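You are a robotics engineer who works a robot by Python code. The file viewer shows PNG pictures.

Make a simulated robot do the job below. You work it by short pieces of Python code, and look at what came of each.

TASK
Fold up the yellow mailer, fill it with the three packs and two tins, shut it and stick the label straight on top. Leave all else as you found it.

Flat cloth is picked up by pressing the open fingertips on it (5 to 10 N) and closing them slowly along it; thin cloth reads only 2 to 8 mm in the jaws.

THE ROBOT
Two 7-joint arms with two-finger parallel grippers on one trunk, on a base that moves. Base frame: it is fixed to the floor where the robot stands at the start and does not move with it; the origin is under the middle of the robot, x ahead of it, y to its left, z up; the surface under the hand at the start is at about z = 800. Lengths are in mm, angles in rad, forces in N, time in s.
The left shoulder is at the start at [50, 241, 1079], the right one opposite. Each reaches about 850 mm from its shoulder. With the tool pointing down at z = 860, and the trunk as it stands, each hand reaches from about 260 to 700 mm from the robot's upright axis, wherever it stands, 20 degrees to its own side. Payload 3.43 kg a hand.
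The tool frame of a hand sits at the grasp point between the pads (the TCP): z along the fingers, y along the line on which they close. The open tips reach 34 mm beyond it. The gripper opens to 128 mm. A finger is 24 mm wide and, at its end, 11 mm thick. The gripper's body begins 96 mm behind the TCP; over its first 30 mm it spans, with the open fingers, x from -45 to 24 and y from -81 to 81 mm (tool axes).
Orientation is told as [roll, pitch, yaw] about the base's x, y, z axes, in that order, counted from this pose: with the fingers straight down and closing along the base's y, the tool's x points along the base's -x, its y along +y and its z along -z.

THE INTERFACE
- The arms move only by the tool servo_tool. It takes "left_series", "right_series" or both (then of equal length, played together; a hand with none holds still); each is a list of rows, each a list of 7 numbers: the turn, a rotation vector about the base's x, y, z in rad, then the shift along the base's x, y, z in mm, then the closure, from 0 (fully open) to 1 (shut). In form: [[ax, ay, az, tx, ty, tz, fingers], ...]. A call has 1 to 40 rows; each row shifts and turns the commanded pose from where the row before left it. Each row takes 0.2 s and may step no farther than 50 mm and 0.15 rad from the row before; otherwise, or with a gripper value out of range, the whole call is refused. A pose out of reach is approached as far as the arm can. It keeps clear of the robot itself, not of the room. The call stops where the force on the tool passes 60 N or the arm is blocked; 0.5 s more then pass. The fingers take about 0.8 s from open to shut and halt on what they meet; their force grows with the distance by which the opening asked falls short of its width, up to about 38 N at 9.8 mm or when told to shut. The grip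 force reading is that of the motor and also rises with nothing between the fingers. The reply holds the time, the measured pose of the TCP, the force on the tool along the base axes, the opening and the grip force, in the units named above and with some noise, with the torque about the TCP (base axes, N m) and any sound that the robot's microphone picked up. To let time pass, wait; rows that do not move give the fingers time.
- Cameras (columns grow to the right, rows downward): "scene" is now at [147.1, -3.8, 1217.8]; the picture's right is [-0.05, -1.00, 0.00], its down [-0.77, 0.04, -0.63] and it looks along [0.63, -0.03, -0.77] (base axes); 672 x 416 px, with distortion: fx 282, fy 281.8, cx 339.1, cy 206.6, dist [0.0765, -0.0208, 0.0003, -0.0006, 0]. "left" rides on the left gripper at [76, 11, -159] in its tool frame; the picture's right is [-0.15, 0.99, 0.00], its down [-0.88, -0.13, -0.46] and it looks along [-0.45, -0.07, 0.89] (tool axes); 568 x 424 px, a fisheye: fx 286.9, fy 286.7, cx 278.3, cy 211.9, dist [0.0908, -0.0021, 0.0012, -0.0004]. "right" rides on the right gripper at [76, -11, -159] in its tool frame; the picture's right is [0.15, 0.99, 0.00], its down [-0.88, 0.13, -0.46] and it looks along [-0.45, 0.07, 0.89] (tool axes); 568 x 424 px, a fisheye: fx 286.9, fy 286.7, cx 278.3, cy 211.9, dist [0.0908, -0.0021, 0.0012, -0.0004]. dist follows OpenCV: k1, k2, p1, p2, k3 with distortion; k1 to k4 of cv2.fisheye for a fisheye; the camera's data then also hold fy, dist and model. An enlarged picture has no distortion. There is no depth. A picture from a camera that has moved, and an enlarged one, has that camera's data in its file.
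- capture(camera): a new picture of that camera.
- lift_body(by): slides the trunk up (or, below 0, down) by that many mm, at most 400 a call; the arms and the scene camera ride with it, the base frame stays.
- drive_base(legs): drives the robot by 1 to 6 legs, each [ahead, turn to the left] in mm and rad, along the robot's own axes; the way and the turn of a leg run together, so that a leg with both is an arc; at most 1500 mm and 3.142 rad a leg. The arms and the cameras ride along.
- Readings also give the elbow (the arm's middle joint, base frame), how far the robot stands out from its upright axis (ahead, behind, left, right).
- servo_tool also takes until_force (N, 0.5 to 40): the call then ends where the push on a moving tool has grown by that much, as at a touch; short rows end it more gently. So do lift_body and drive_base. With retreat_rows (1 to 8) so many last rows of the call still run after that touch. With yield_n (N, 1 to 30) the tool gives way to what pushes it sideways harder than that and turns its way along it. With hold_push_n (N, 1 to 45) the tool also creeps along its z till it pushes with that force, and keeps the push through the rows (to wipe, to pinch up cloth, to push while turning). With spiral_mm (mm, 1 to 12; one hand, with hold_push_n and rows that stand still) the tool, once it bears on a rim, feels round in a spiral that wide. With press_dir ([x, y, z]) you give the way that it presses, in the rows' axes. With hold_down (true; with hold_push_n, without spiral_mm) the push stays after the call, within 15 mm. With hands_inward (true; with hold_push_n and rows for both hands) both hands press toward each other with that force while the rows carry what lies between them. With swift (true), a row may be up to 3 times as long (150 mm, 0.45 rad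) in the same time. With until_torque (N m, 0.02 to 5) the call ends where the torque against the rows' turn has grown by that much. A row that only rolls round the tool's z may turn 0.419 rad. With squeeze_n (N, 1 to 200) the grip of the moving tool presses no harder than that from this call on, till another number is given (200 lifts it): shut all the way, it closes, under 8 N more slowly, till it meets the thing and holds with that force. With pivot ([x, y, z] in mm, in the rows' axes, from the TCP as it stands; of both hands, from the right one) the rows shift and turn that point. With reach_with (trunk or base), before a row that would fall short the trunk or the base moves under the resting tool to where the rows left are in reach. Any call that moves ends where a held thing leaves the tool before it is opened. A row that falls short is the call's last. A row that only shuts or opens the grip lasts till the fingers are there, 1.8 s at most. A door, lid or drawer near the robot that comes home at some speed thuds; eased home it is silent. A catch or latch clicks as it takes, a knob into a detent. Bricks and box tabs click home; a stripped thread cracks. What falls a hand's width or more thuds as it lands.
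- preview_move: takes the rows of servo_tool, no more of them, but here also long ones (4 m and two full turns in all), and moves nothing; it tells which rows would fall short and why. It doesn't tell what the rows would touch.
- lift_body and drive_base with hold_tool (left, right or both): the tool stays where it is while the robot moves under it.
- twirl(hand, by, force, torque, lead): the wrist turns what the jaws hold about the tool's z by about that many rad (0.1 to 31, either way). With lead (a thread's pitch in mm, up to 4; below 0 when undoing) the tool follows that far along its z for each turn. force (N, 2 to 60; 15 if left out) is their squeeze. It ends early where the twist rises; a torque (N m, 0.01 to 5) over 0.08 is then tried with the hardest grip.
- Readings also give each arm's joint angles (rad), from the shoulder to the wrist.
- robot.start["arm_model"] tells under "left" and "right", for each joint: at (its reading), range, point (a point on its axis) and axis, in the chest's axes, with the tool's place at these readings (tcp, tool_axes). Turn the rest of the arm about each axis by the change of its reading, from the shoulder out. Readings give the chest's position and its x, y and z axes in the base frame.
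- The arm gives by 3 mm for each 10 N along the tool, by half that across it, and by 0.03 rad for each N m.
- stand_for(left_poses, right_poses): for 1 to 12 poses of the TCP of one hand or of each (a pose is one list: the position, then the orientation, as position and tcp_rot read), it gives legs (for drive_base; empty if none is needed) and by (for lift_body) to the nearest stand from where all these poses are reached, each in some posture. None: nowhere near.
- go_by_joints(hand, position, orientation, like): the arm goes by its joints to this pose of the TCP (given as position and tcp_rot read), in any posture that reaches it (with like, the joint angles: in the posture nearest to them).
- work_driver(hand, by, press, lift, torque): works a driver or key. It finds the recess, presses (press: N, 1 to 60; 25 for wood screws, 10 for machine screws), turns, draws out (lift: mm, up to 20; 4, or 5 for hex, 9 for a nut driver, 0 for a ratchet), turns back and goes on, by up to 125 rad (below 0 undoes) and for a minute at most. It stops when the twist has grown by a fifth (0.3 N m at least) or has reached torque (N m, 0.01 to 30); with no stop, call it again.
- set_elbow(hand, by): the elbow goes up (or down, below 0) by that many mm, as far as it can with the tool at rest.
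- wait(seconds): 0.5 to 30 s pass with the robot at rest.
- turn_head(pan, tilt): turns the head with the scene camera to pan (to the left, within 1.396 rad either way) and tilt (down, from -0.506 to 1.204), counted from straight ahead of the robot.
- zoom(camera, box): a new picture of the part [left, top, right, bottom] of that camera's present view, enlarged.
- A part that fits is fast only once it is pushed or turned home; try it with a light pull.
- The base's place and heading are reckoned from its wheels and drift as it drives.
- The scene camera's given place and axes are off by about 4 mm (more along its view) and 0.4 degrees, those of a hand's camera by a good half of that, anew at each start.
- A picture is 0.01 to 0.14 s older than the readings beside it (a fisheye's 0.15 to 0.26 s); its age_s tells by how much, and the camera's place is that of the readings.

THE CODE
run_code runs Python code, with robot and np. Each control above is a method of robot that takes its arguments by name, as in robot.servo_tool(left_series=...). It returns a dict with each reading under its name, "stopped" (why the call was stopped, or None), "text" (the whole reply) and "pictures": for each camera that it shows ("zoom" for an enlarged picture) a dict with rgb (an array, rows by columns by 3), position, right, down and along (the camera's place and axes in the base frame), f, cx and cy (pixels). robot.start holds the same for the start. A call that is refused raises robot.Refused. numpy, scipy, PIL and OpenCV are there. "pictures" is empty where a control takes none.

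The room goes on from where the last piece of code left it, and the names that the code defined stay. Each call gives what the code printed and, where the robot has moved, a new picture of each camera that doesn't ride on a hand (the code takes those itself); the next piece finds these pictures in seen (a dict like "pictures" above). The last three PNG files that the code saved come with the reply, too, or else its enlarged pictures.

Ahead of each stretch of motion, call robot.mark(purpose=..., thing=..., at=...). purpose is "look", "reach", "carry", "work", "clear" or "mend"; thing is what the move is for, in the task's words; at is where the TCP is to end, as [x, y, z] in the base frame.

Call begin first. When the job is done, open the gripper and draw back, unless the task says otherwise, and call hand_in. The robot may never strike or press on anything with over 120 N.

Request:
begin()

```text
The code runs in /workdir/runs/start0.
time: 0.0
left_position: [485.8, 198.1, 1004.7]
left_tcp_rot: [-0.002, 0.0, 0.001]
left_force: [0.3, 1.0, 0.5]
left_moment: [-0.01, -0.02, 0.01]
left_width: 128.0
left_gripper_force: 0.2
left_joint angles: [1.773, 0.648, -1.346, 1.536, -1.412, 1.92, -2.204]
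left_elbow: [306.2, 413.6, 1135.9]
right_position: [383.4, -216.5, 1032.9]
right_tcp_rot: [0.001, 0.001, 0.0]
right_force: [0.5, 0.1, 0.0]
right_moment: [0.02, -0.04, 0.0]
right_width: 127.9
right_gripper_force: 0.1
right_joint angles: [1.792, 0.834, -1.201, 1.913, -1.223, 2.011, -1.957]
right_elbow: [264.1, -458.8, 1134.3]
trunk travel left (down, up): [-250.0, 151.0]
robot x, y, heading: [-1.0, -1.2, -0.003]
stands out: [533.0, 280.0, 481.0, 527.0]
chest position: [0.8, -0.0, 1078.5]
chest axes: [[1.0, 0.0, 0.0], [0.0, 1.0, 0.0], [0.0, 0.0, 1.0]]
head pan, tilt: [-0.049, 0.883]
at 0 s; pictures: scene
```

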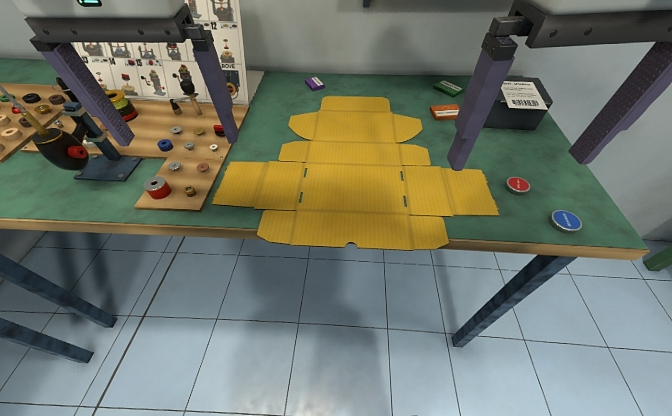

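```python
from PIL import Image
import cv2, json
print(robot.start.keys())
print({k:v for k,v in robot.start['pictures']['scene'].items() if k!='rgb'})
z=robot.zoom(camera='scene', box=[196,70,516,268])
print(z['text'])
p=z['pictures']['zoom']; print(p['rgb'].shape, {k:v for k,v in p.items() if k!='rgb'})
Image.fromarray(p['rgb']).save('a.png')
z2=robot.zoom(camera='scene', box=[410,60,630,250])
Image.fromarray(z2['pictures']['zoom']['rgb']).save('b.png')
l=robot.capture(camera='left'); r=robot.capture(camera='right')
Image.fromarray(np.hstack([l['pictures']['left']['rgb'],r['pictures']['right']['rgb']])).save('c.png')
print(l['text'])
print(robot.start['arm_model'])
```

```text
dict_keys(['stopped', 'text', 'time', 'left_position', 'left_tcp_rot', 'left_force', 'left_moment', 'left_width', 'left_gripper_force', 'left_joint angles', 'left_elbow', 'right_position', 'right_tcp_rot', 'right_force', 'right_moment', 'right_width', 'right_gripper_force', 'right_joint angles', 'right_elbow', 'trunk travel left (down, up)', 'robot x, y, heading', 'stands out', 'chest position', 'chest axes', 'head pan, tilt', 'pictures', 'arm_model'])
{'position': array([ 147.1,   -3.8, 1217.8]), 'right': array([-0.0489, -0.9988,  0.    ]), 'down': array([-0.7721,  0.0378, -0.6344]), 'along': array([ 0.6337, -0.031 , -0.773 ]), 'f': 282.0, 'cx': 339.1, 'cy': 206.6, 'fy': 281.8, 'dist': array([ 0.0765, -0.0208,  0.0003, -0.0006,  0.    ]), 'model': 'radial', 'age_s': 0.105}
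2.13 times; it has an f, cx and cy of its own
(416, 672, 3) {'position': array([ 147.1,   -3.8, 1217.8]), 'right': array([-0.0489, -0.9988,  0.    ]), 'down': array([-0.7721,  0.0378, -0.6344]), 'along': array([ 0.6337, -0.031 , -0.773 ]), 'f': 599.3, 'cx': 301.7, 'cy': 285.8, 'age_s': 0.105}
taken
{'left': {'at': [1.77343, 0.64717, -1.34582, 1.53589, -1.4118, 1.91969, -2.20487], 'range': [[-1.15192, 2.96706], [-0.40143, 2.56563], [-2.56563, 2.56563], [0.03491, 2.51327], [-2.86234, 2.86234], [-2.00713, 2.00713], [-3.00197, 3.00197]], 'point': [[50.0, 176.8, 0.0], [50.0, 241.2, 0.0], [122.7, 297.2, 14.9], [302.9, 412.5, 56.5], [371.7, 352.5, 92.3], [485.5, 198.3, 162.1], [485.5, 198.3, 107.1]], 'axis': [[0.0, -1.0, 0.0], [-0.2012, 0.0, 0.9795], [-0.7814, -0.603, -0.1605], [0.3279, -0.178, -0.9278], [-0.5578, 0.7561, -0.3422], [0.8048, 0.5936, -0.0002], [-0.0001, 0.0004, 1.0]], 'slides': [False, False, False, False, False, False, False], 'tcp': [485.5, 198.2, -73.9], 'tool_axes': [[-1.0, -0.0014, -0.0001], [-0.0014, 1.0, -0.0004], [0.0001, -0.0004, -1.0]]}, 'right': {'at': [1.79176, 0.83392, -1.20079, 1.91306, -1.22382, 2.00992, -1.95582], 'range': [[-1.15192, 2.96706], [-0.40143, 2.56563], [-2.56563, 2.56563], [0.03491, 2.51327], [-2.86234, 2.86234], [-2.00713, 2.00713], [-3.00197, 3.00197]], 'point': [[50.0, -176.7, 0.0], [50.0, -241.1, 0.0], [111.0, -310.0, 13.7], [265.1, -458.2, 55.7], [314.1, -387.4, 102.7], [383.5, -216.3, 189.5], [383.5, -216.3, 134.5]], 'axis': [[0.0, -1.0, 0.0], [0.2191, 0.0, -0.9757], [0.6557, -0.7405, 0.1473], [-0.4656, -0.243, 0.851], [0.3399, 0.8387, 0.4255], [-0.9268, 0.3757, -0.0001], [0.0002, 0.0002, -1.0]], 'slides': [False, False, False, False, False, False, False], 'tcp': [383.5, -216.3, -46.5], 'tool_axes': [[-1.0, 0.0, -0.0002], [0.0,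 1.0, 0.0002], [0.0002, 0.0002, -1.0]]}}
at 0 s; pictures: a.png, b.png, c.png
```

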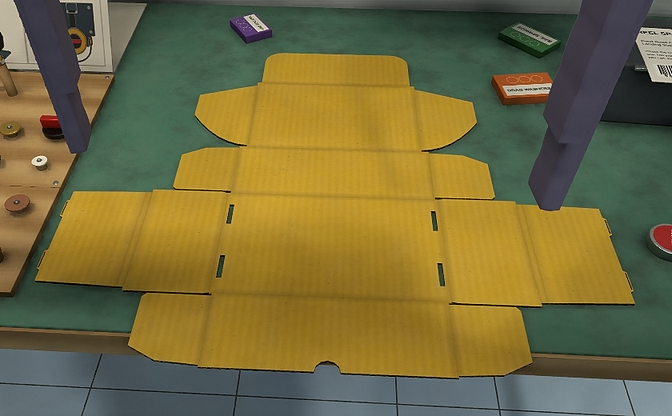

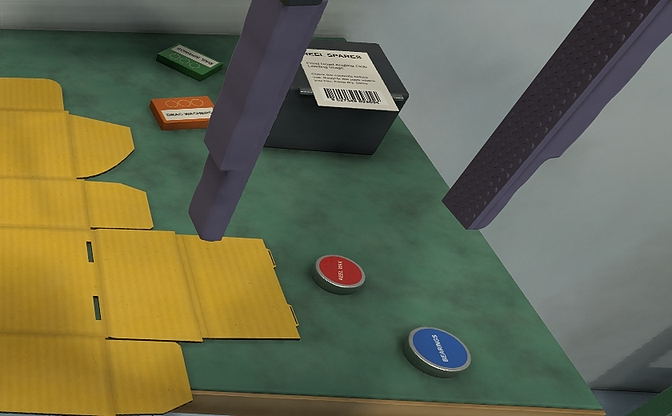

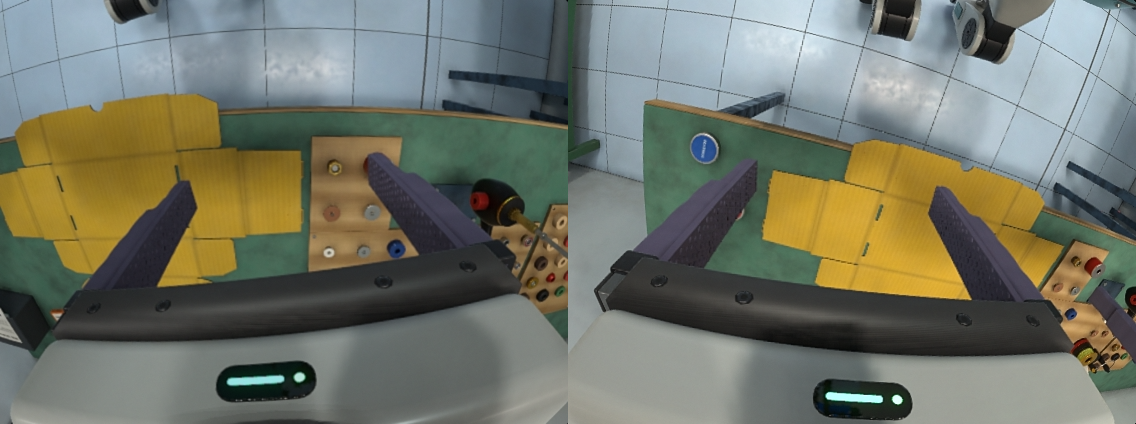

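```python
def ray(p,u,v):
    uv=np.array([[[u,v]]],float)
    K=np.array([[p['f'],0,p['cx']],[0,p.get('fy',p['f']),p['cy']],[0,0,1]])
    m=p.get('model')
    if m=='radial': x,y=cv2.undistortPoints(uv,K,np.array(p['dist']))[0,0]
    elif m=='fisheye': x,y=cv2.fisheye.undistortPoints(uv,K,np.array(p['dist']))[0,0]
    else: x,y=(u-p['cx'])/p['f'],(v-p['cy'])/p['f']
    d=np.array(p['along'])+x*np.array(p['right'])+y*np.array(p['down'])
    return np.array(p['position']),d/np.linalg.norm(d)
def onz(p,u,v,z=800):
    o,d=ray(p,u,v); return o+d*(z-o[2])/d[2]
def proj(p,P):
    P=np.asarray(P,float).reshape(-1,3)-np.array(p['position'])
    c=np.stack([P@np.array(p['right']),P@np.array(p['down']),P@np.array(p['along'])],1)
    m=p.get('model'); fy=p.get('fy',p['f'])
    x=c[:,0]/c[:,2]; y=c[:,1]/c[:,2]
    if m=='radial':
        k1,k2,p1,p2,k3=p['dist']; r2=x*x+y*y; s=1+k1*r2+k2*r2**2+k3*r2**3
        x,y=x*s+2*p1*x*y+p2*(r2+2*x*x), y*s+p1*(r2+2*y*y)+2*p2*x*y
    elif m=='fisheye':
        r=np.hypot(c[:,0],c[:,1]); th=np.arctan2(r,c[:,2]); k=p['dist']
        td=th*(1+k[0]*th**2+k[1]*th**4+k[2]*th**6+k[3]*th**8)
        x,y=td*c[:,0]/(r+1e-9),td*c[:,1]/(r+1e-9)
    return np.stack([p['f']*x+p['cx'],fy*y+p['cy']],1)
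def tri(obs):
    A=np.zeros((3,3));b=np.zeros(3);rs=[]
    for p,u,v in obs:
        o,d=ray(p,u,v);M=np.eye(3)-np.outer(d,d);A+=M;b+=M@o;rs.append((o,M))
    X=np.linalg.solve(A,b); return X,[round(float(np.linalg.norm(M@(X-o))),1) for o,M in rs]
def ortho(ps,x0,x1,y0,y1,z=800,s=2,grid=50):
    # picture: up = +x, left = +y
    if isinstance(ps,dict): ps=[ps]
    H=int((x1-x0)*s);W=int((y1-y0)*s)
    X,Y=np.meshgrid(x1-np.arange(H)/s,y1-np.arange(W)/s,indexing='ij')
    P=np.stack([X,Y,np.full_like(X,z)],-1).reshape(-1,3)
    out=np.zeros((H,W,3),np.uint8)
    for p in ps:
        uv=proj(p,P).reshape(H,W,2).astype(np.float32)
        h,w=p['rgb'].shape[:2]
        ok=(uv[...,0]>1)&(uv[...,0]<w-2)&(uv[...,1]>1)&(uv[...,1]<h-2)
        im=cv2.remap(p['rgb'],uv[...,0],uv[...,1],cv2.INTER_CUBIC)
        out[ok]=im[ok]
    if grid:
        for x in range(int(np.ceil(x0/grid)*grid),int(x1)+1,grid):
            r=int((x1-x)*s); cv2.line(out,(0,r),(12,r),(255,255,255),1); cv2.putText(out,str(x),(14,r+4),0,0.4,(255,255,255),1)
            for y in range(int(np.ceil(y0/grid)*grid),int(y1)+1,grid):
                cv2.drawMarker(out,(int((y1-y)*s),r),(0,0,255),cv2.MARKER_CROSS,7,1)
        for y in range(int(np.ceil(y0/grid)*grid),int(y1)+1,grid):
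            c=int((y1-y)*s); cv2.line(out,(c,0),(c,12),(255,255,255),1); cv2.putText(out,str(y),(c-12,24),0,0.4,(255,255,255),1)
    return out
def save(im,n): Image.fromarray(np.ascontiguousarray(im)).save(n)
def zoom(cam,box): return robot.zoom(camera=cam,box=[int(b) for b in box])['pictures']['zoom']
def cap(cam): return robot.capture(camera=cam)['pictures'][cam]
S0=cap('scene'); L0=l['pictures']['left']; R0=r['pictures']['right']
print({k:v for k,v in L0.items() if k!='rgb'})
tiles=[S0]
for v in (60,125,190):
    for u in (190,290,390,490):
        tiles.append(zoom('scene',[u,v,u+112,v+70]))
T0=tiles
save(ortho(tiles,330,830,-420,300,s=2),'a.png')
```

```text
{'position': array([ 409. ,  208.2, 1164.6]), 'right': array([ 1.441e-01,  9.895e-01, -4.000e-04]), 'down': array([ 0.8804, -0.1281,  0.4565]), 'along': array([ 0.4518, -0.0662, -0.8897]), 'f': 286.9, 'cx': 278.3, 'cy': 211.9, 'fy': 286.7, 'dist': array([ 0.0908, -0.0021,  0.0012, -0.0004]), 'model': 'fisheye', 'age_s': 0.192}
at 0 s; pictures: a.png
```

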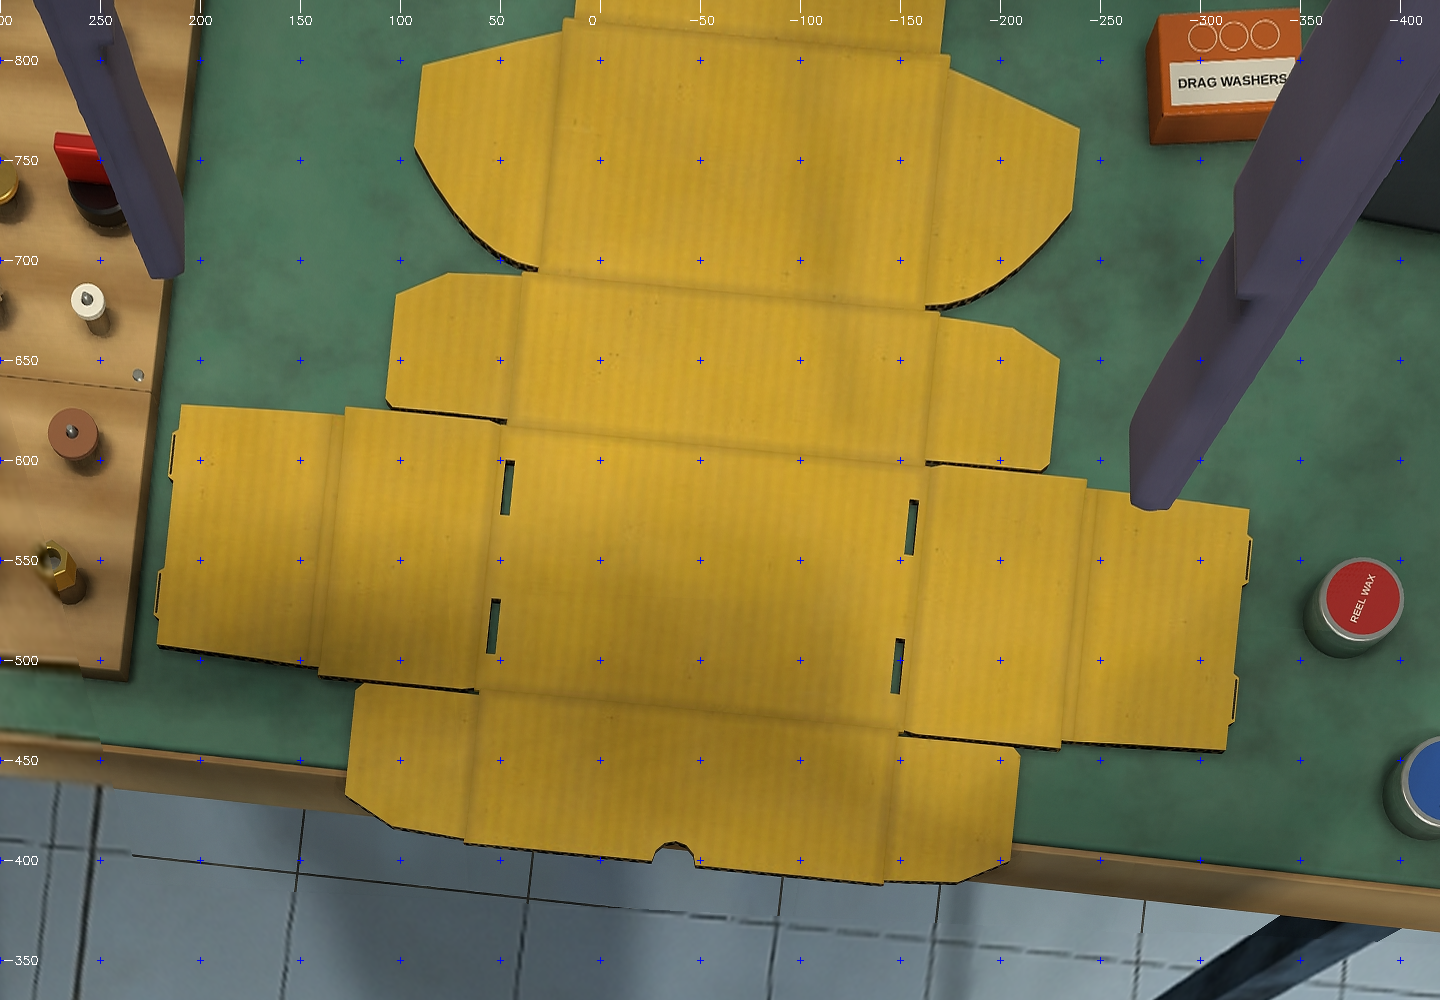

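```python
ZL=[L0]+[zoom('left',[u,v,u+130,v+97]) for v in (80,160,220) for u in (0,100,200)]
ZR=[R0]+[zoom('right',[u,v,u+130,v+97]) for v in (100,170,220) for u in (100,190,290,400)]
save(ortho(ZL,330,830,-420,300,s=2),'a.png')
save(ortho(ZR,330,830,-420,300,s=2),'b.png')
save(ortho(T0,650,1050,-650,150,s=1.8),'c.png')
```

```text
at 0 s; pictures: a.png, b.png, c.png
```

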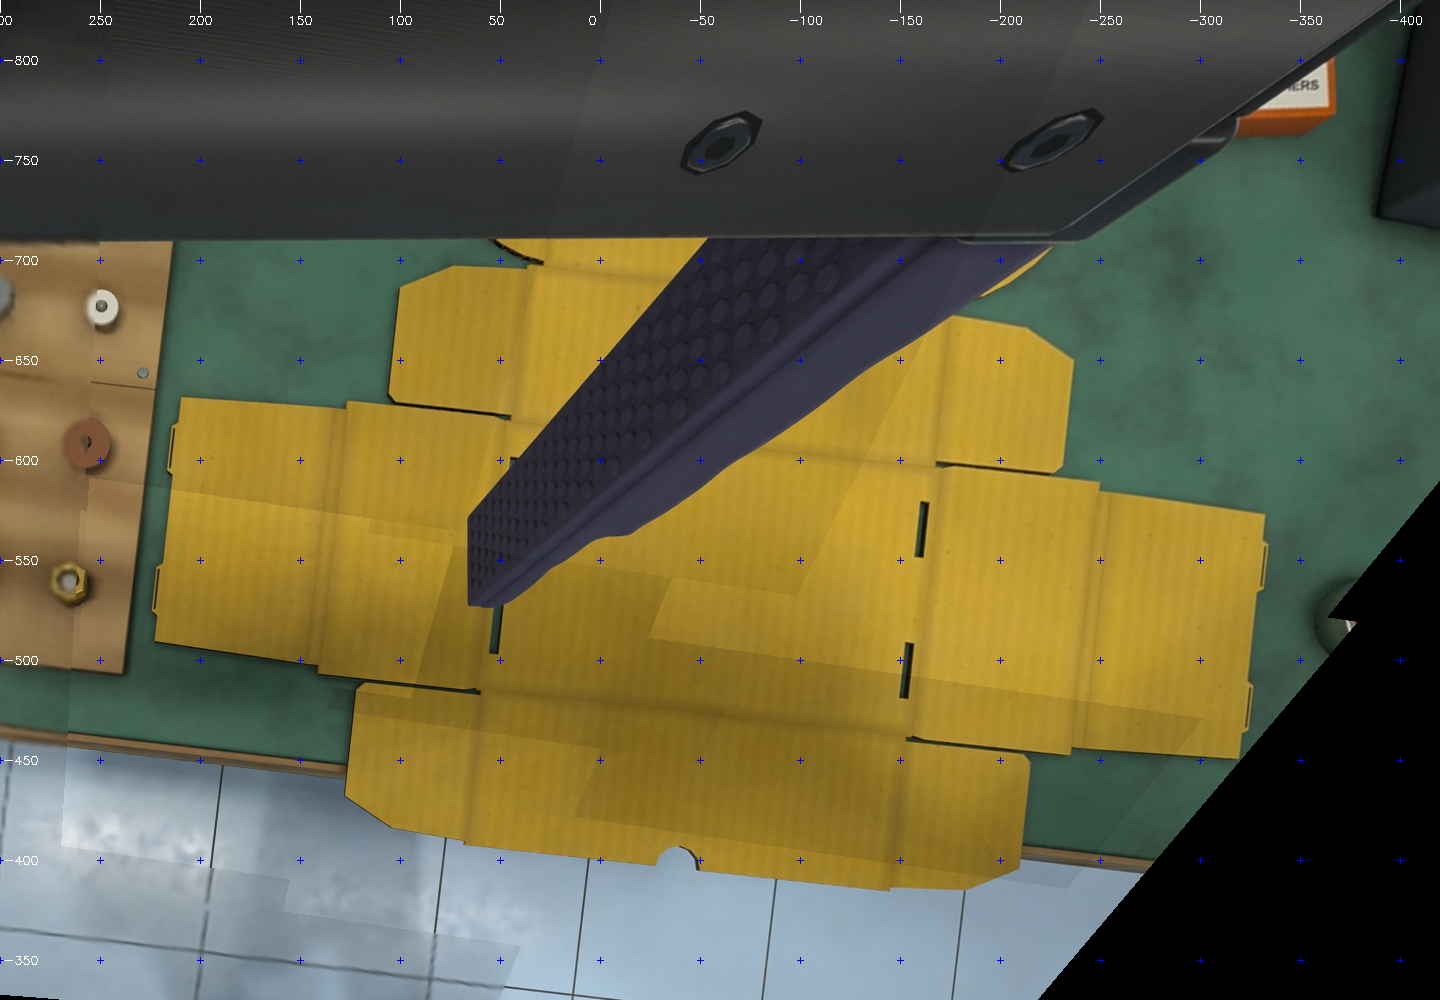

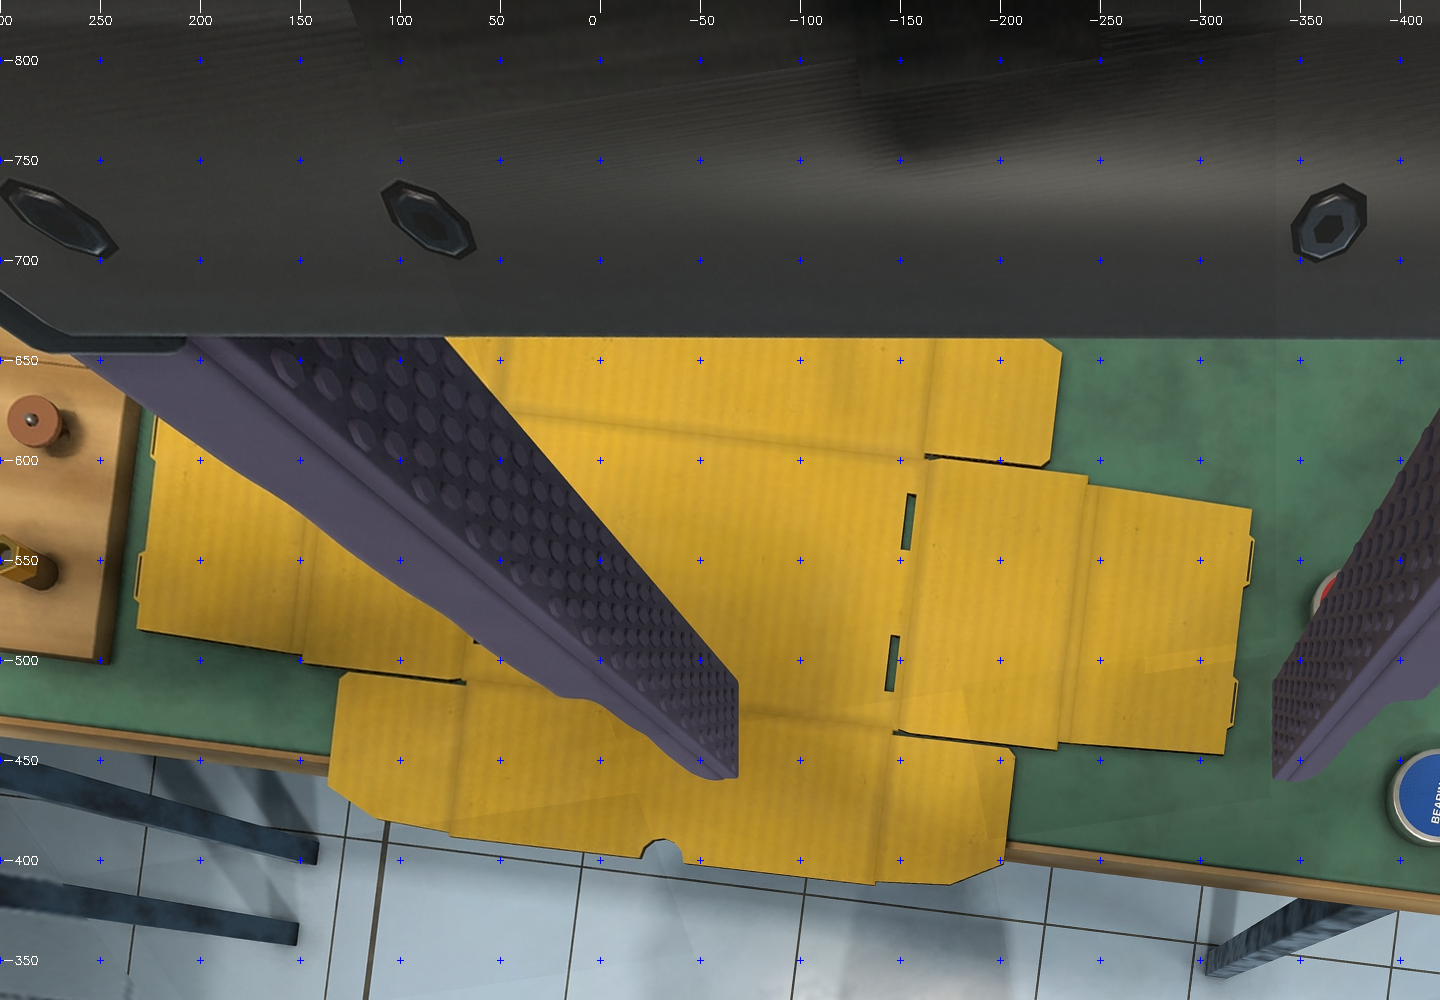

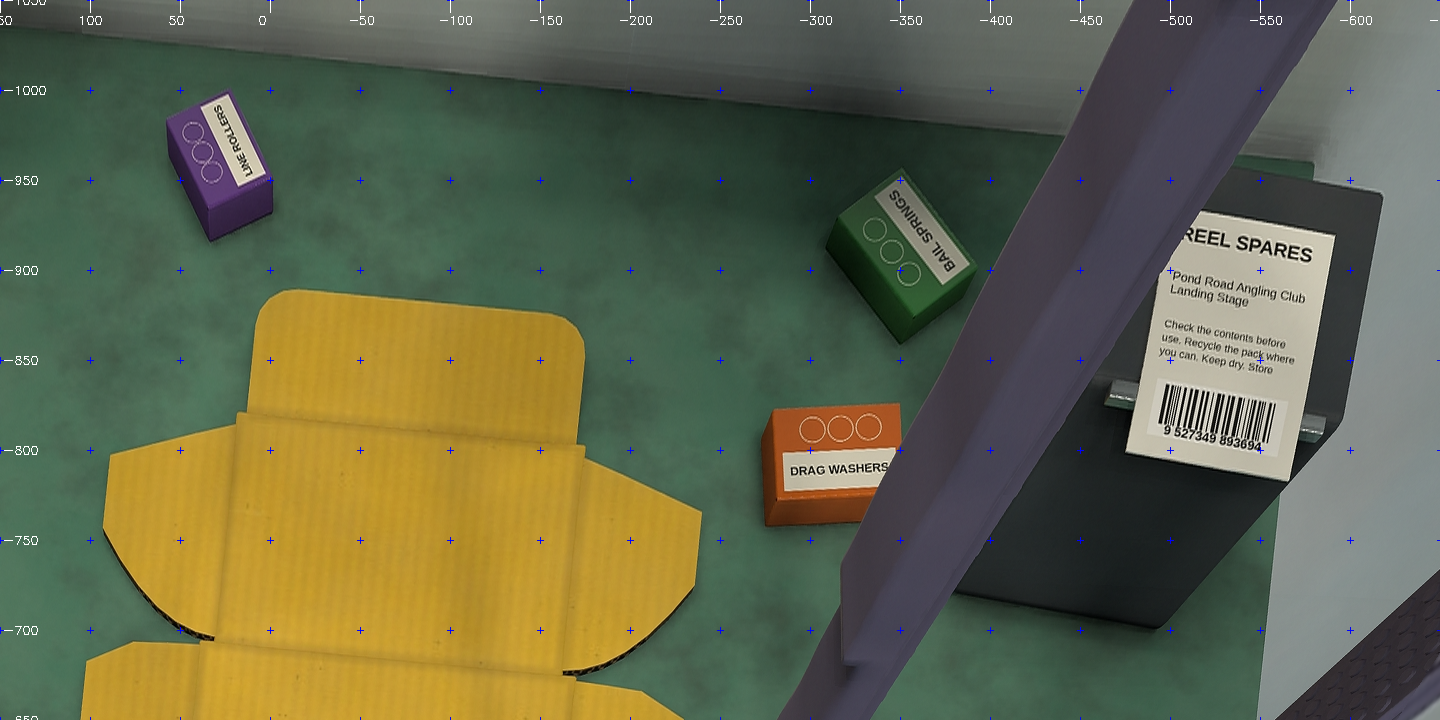

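```python
def tri_o(lst,x1=830,y1=300,s=2,z=800):
    A=np.zeros((3,3));b=np.zeros(3);rs=[]
    for p,(c,r) in lst:
        o=np.array(p['position']); d=np.array([x1-r/s,y1-c/s,z])-o; d/=np.linalg.norm(d)
        M=np.eye(3)-np.outer(d,d);A+=M;b+=M@o;rs.append((o,M))
    X=np.linalg.solve(A,b); return X.round(1),[round(float(np.linalg.norm(M@(X-o))),1) for o,M in rs]
for n,a,b,c in [('RIf',(1249,510),(1265,515),(1252,509)),('RIn',(1226,750),(1239,758),(1224,754)),('LIn',(157,646),(155,641),(137,628)),('FL',(464,843),(464,844),(450,836)),('FR',(883,884),(889,890),(875,884)),('slRn',(897,666),(907,670),(892,663)),('slRf',(911,527),(922,529),(908,521))]:
    print(n,tri_o([(S0,a),(L0,b),(R0,c)]),tri_o([(L0,b),(R0,c)]))
a=zoom('scene',[455,160,511,220]); b=zoom('scene',[385,160,441,220]); c=zoom('scene',[205,155,261,215])
save(np.hstack([a['rgb'],b['rgb'],c['rgb']]),'a.png')
a=zoom('right',[180,165,250,250]); b=zoom('right',[290,140,360,260])
save(np.hstack([a['rgb'],b['rgb']]),'b.png')
save(zoom('scene',[470,65,570,135])['rgb'],'c.png')
```

```text
RIf (array([ 570.6, -323.2,  805.4]), [2.2, 1.1, 1.6]) (array([ 570.5, -324.3,  806. ]), [0.7, 0.7])
RIn (array([ 450.6, -309.9,  806.1]), [1.2, 0.6, 0.8]) (array([ 450.5, -310.6,  806.3]), [0.2, 0.2])
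LIn (array([509.1, 222.3, 803.7]), [4.2, 0.6, 4.7]) (array([509.4, 221.7, 808.2]), [2.1, 2.1])
FL (array([408.3,  69.2, 804.4]), [2.8, 0.6, 2.9]) (array([409.1,  70.2, 806.5]), [1.1, 1.1])
FR (array([ 385.7, -139.3,  805.6]), [0.9, 0.3, 1.2]) (array([ 386. , -138.8,  806.2]), [0.7, 0.7])
slRn (array([ 494. , -147.3,  805.6]), [1.4, 0.6, 1.5]) (array([ 494.3, -147.3,  806.8]), [0.9, 0.9])
slRf (array([ 563.7, -154.9,  805.2]), [1.9, 0.8, 1.9]) (array([ 563.8, -155.1,  806.5]), [1.1, 1.1])
at 0 s; pictures: b.png, c.png
```

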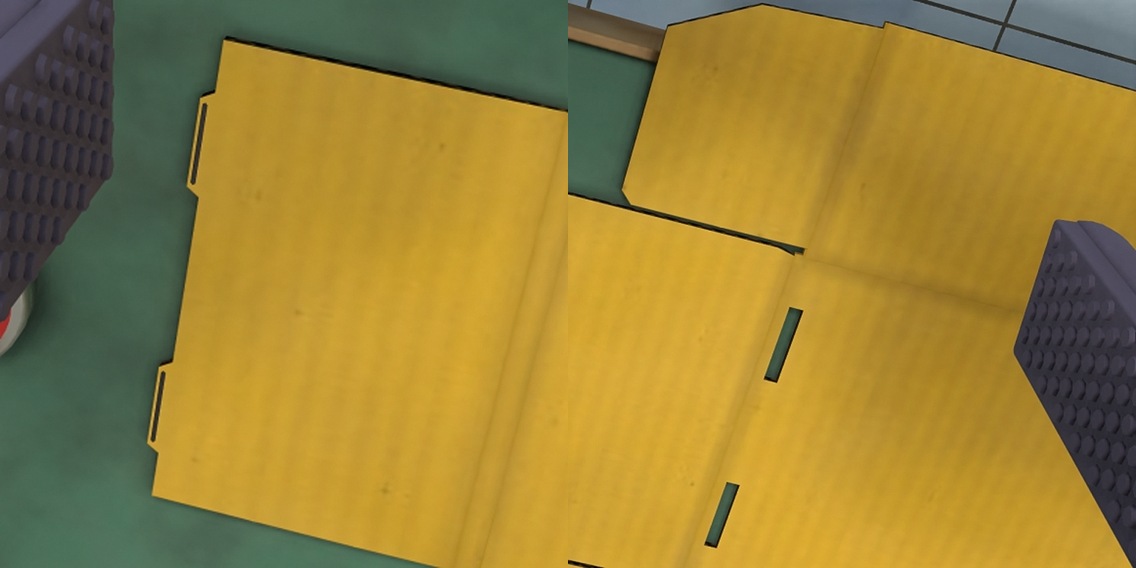

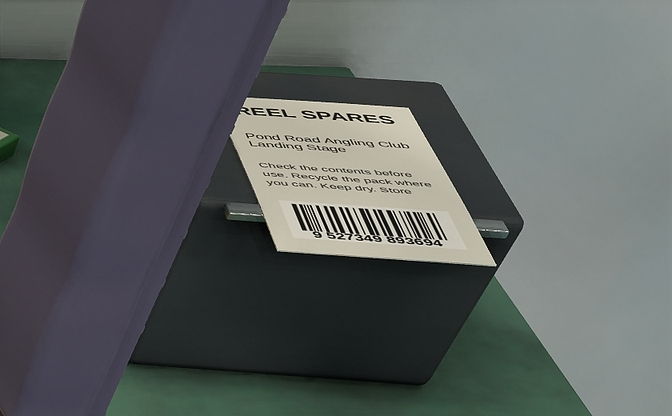

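View /workdir/runs/start0/a.png

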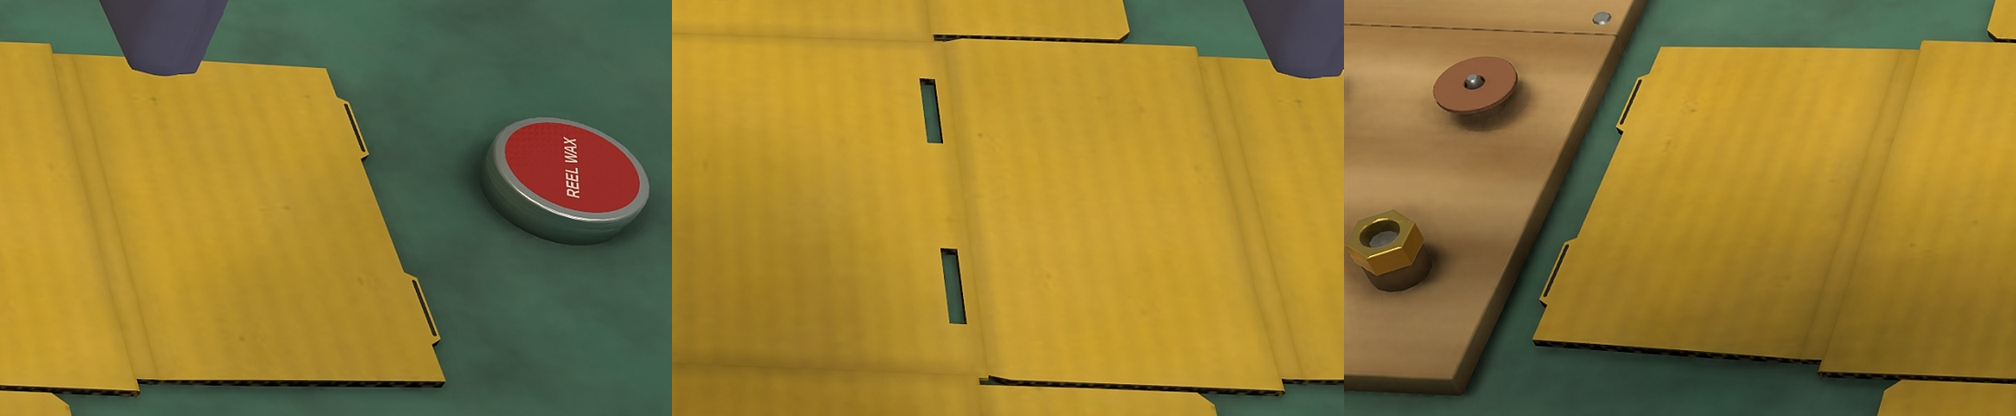

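```python
def ortho2(ps,O,yaw,a0,a1,b0,b1,z=805,s=2,grid=50):
    if isinstance(ps,dict): ps=[ps]
    H=int((a1-a0)*s);W=int((b1-b0)*s)
    A,B=np.meshgrid(a1-np.arange(H)/s,b1-np.arange(W)/s,indexing='ij')
    c,sn=np.cos(yaw),np.sin(yaw)
    P=np.stack([O[0]+A*c-B*sn,O[1]+A*sn+B*c,np.full_like(A,z)],-1).reshape(-1,3)
    out=np.zeros((H,W,3),np.uint8)
    for p in ps:
        uv=proj(p,P).reshape(H,W,2).astype(np.float32)
        h,w=p['rgb'].shape[:2]
        front=((P-np.array(p['position']))@np.array(p['along'])).reshape(H,W)>0
        ok=(uv[...,0]>1)&(uv[...,0]<w-2)&(uv[...,1]>1)&(uv[...,1]<h-2)&front
        im=cv2.remap(p['rgb'],uv[...,0],uv[...,1],cv2.INTER_CUBIC)
        out[ok]=im[ok]
    if grid:
        for x in range(int(np.ceil(a0/grid)*grid),int(a1)+1,grid):
            r=int((a1-x)*s); cv2.line(out,(0,r),(12,r),(255,255,255),1); cv2.putText(out,str(x),(14,r+4),0,0.4,(255,255,255),1)
            for y in range(int(np.ceil(b0/grid)*grid),int(b1)+1,grid):
                cv2.drawMarker(out,(int((b1-y)*s),r),(0,0,255),cv2.MARKER_CROSS,7,1)
        for y in range(int(np.ceil(b0/grid)*grid),int(b1)+1,grid):
            c_=int((b1-y)*s); cv2.line(out,(c_,0),(c_,12),(255,255,255),1); cv2.putText(out,str(y),(c_-12,24),0,0.4,(255,255,255),1)
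    return out
O0=np.array([538.5,-51.5]); YAW0=-0.106
im=ortho2(T0,O0,YAW0,-170,360,-300,300,z=805,s=2.5)
save(im,'a.png')
save(ortho2(ZR,O0,YAW0,-160,160,-290,0,z=806,s=4,grid=20),'b.png')
save(ortho2(ZL,O0,YAW0,-160,160,0,290,z=806,s=4,grid=20),'c.png')
```

```text
at 0 s; pictures: a.png, b.png, c.png
```

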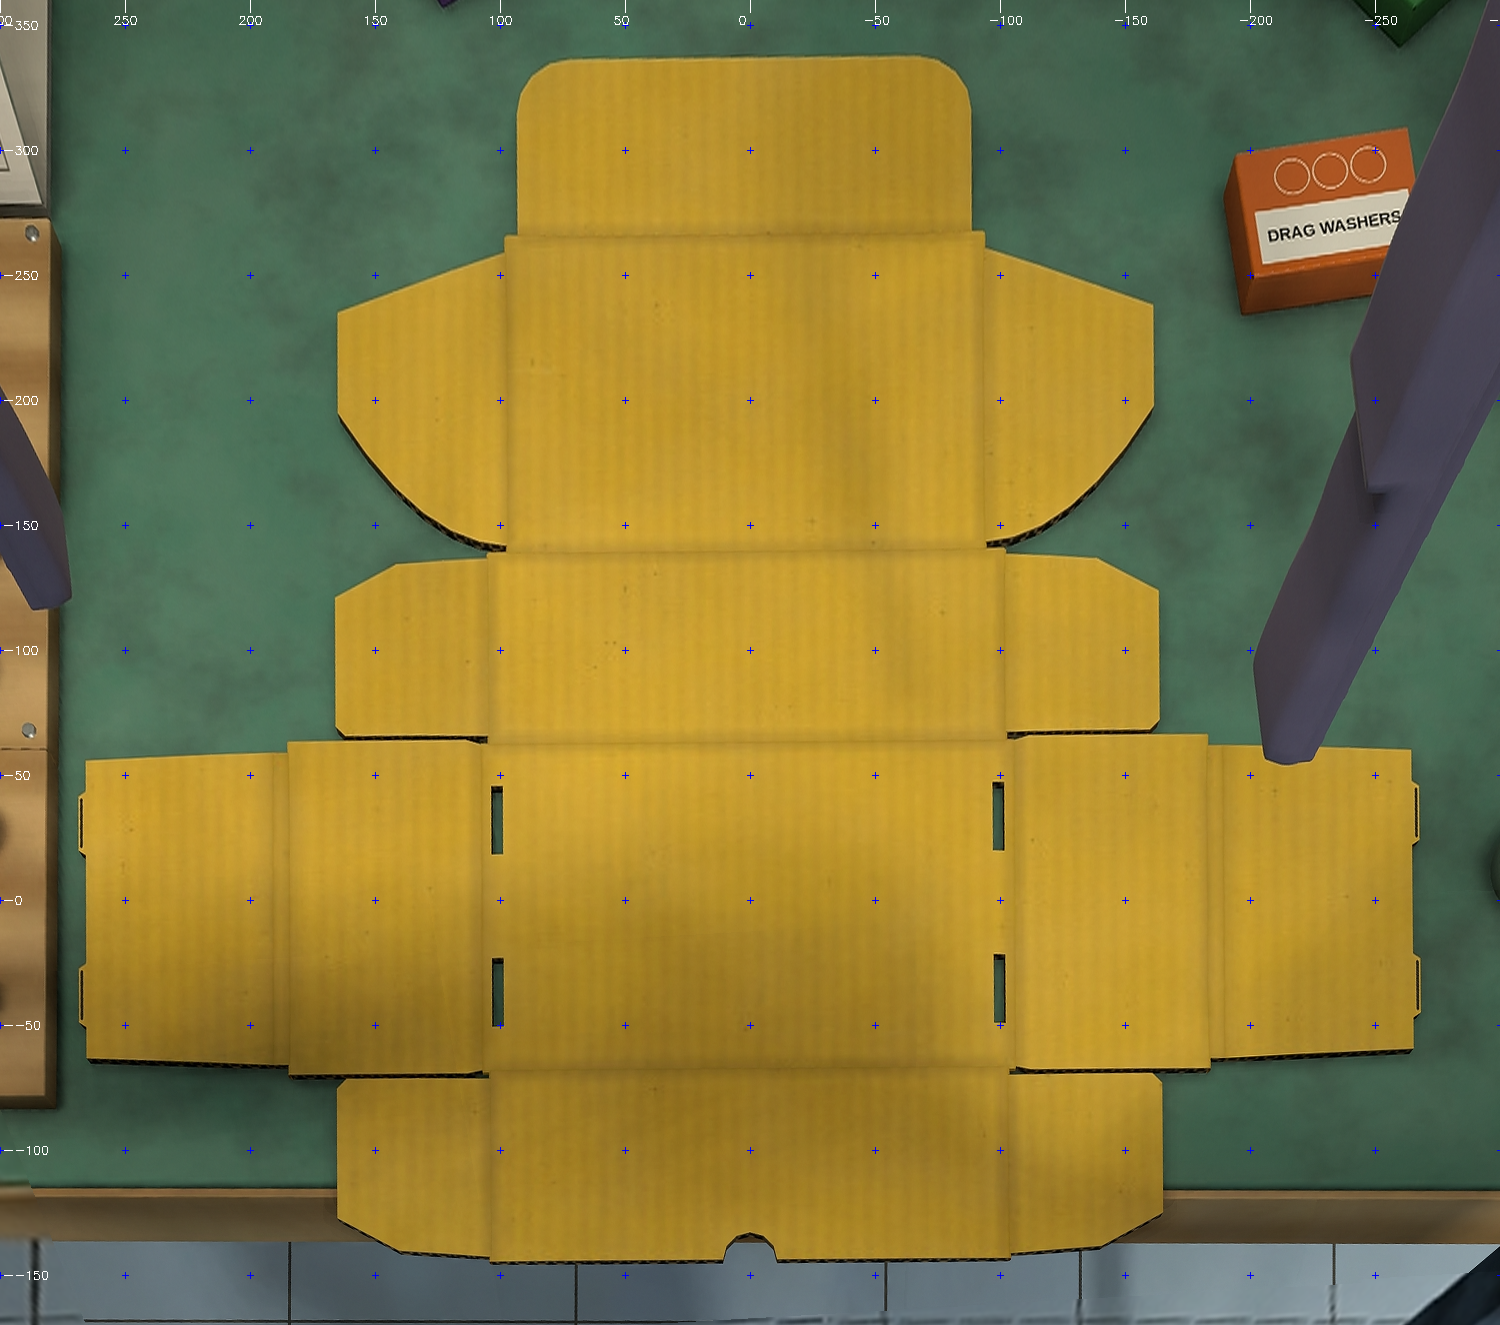

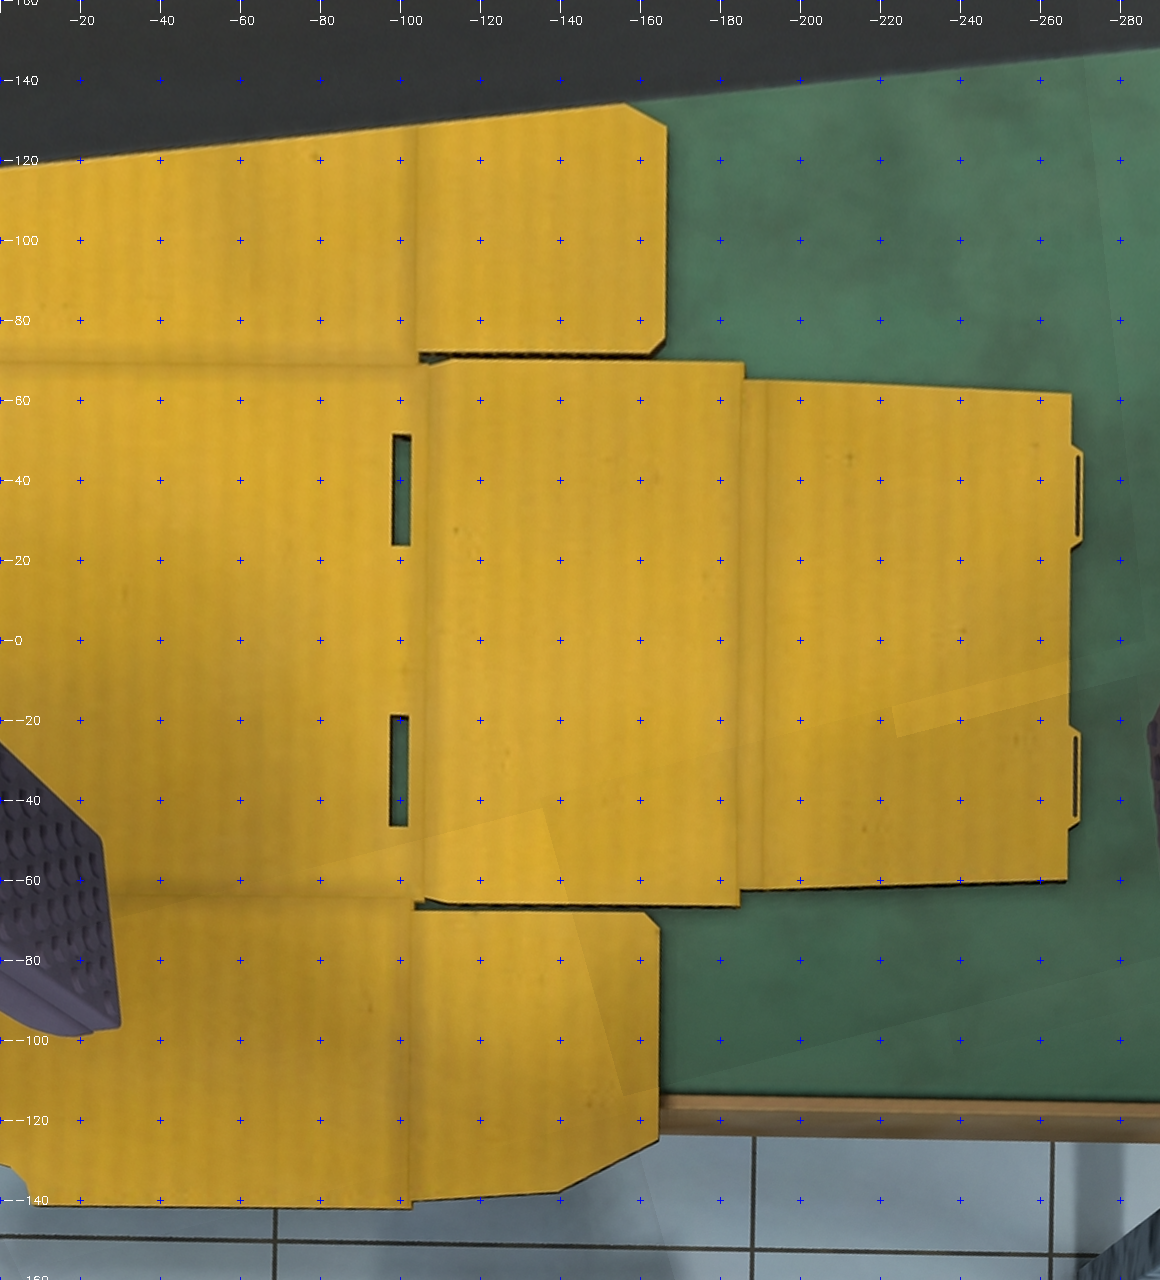

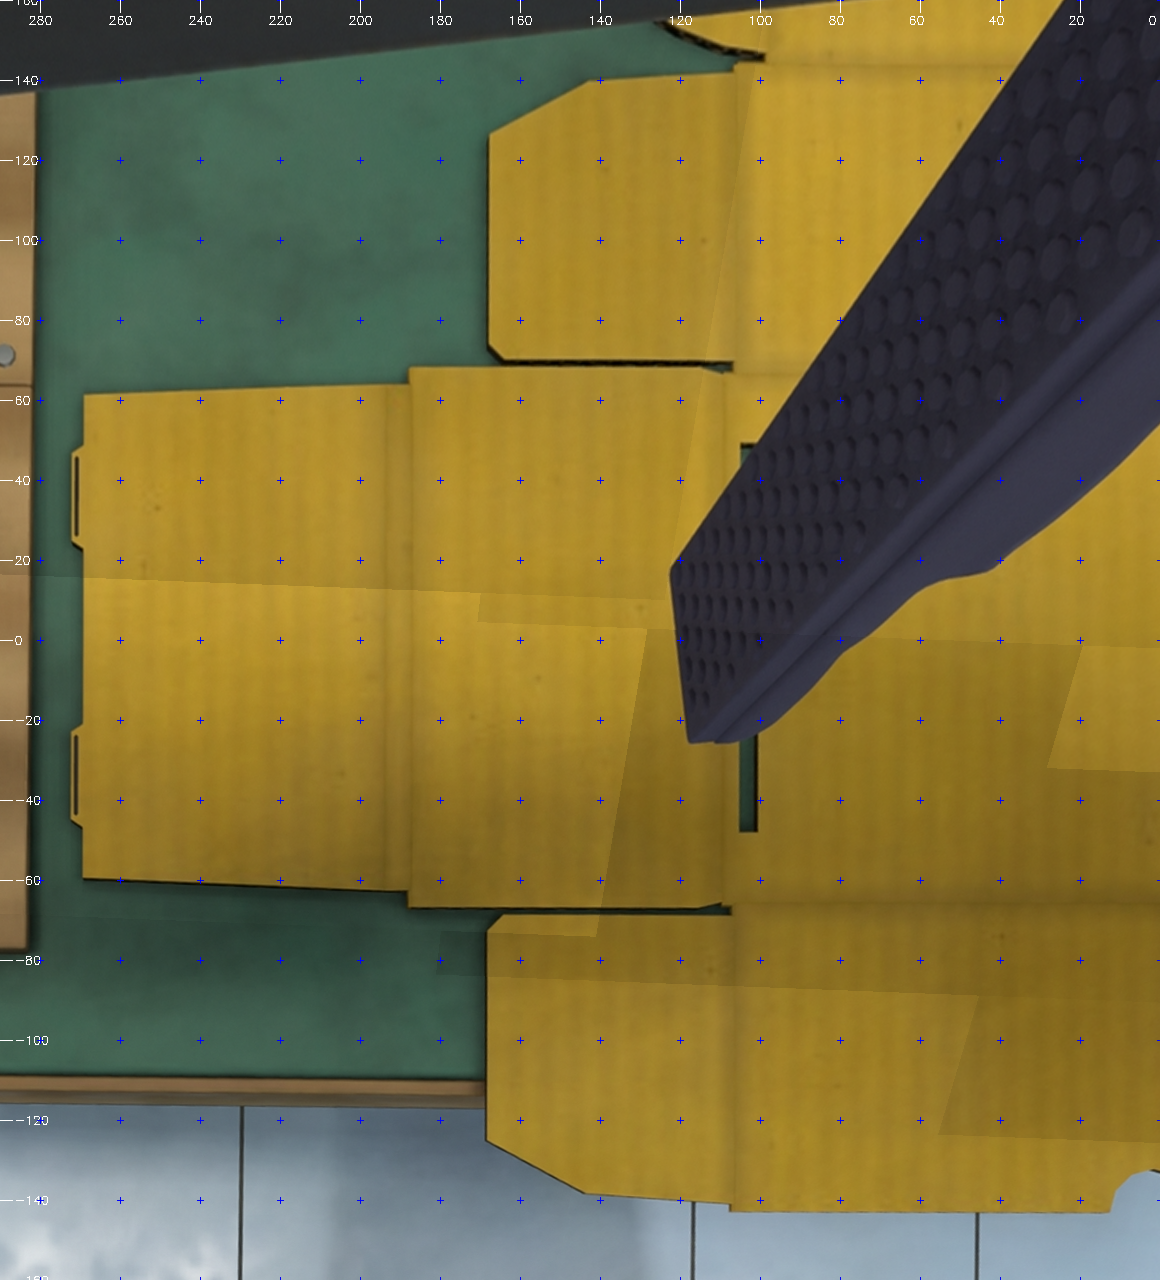

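```python
a=zoom('scene',[425,110,521,180]); b=zoom('scene',[555,110,651,180])
save(np.hstack([a['rgb'],b['rgb']]),'d.png')
a=zoom('right',[130,145,230,245]); b=zoom('left',[120,165,220,265])
save(np.hstack([a['rgb'],b['rgb']]),'e.png')
save(cv2.resize(S0['rgb'],None,fx=2,fy=2,interpolation=cv2.INTER_CUBIC),'f.png')
```

```text
at 0 s; pictures: d.png, e.png, f.png
```

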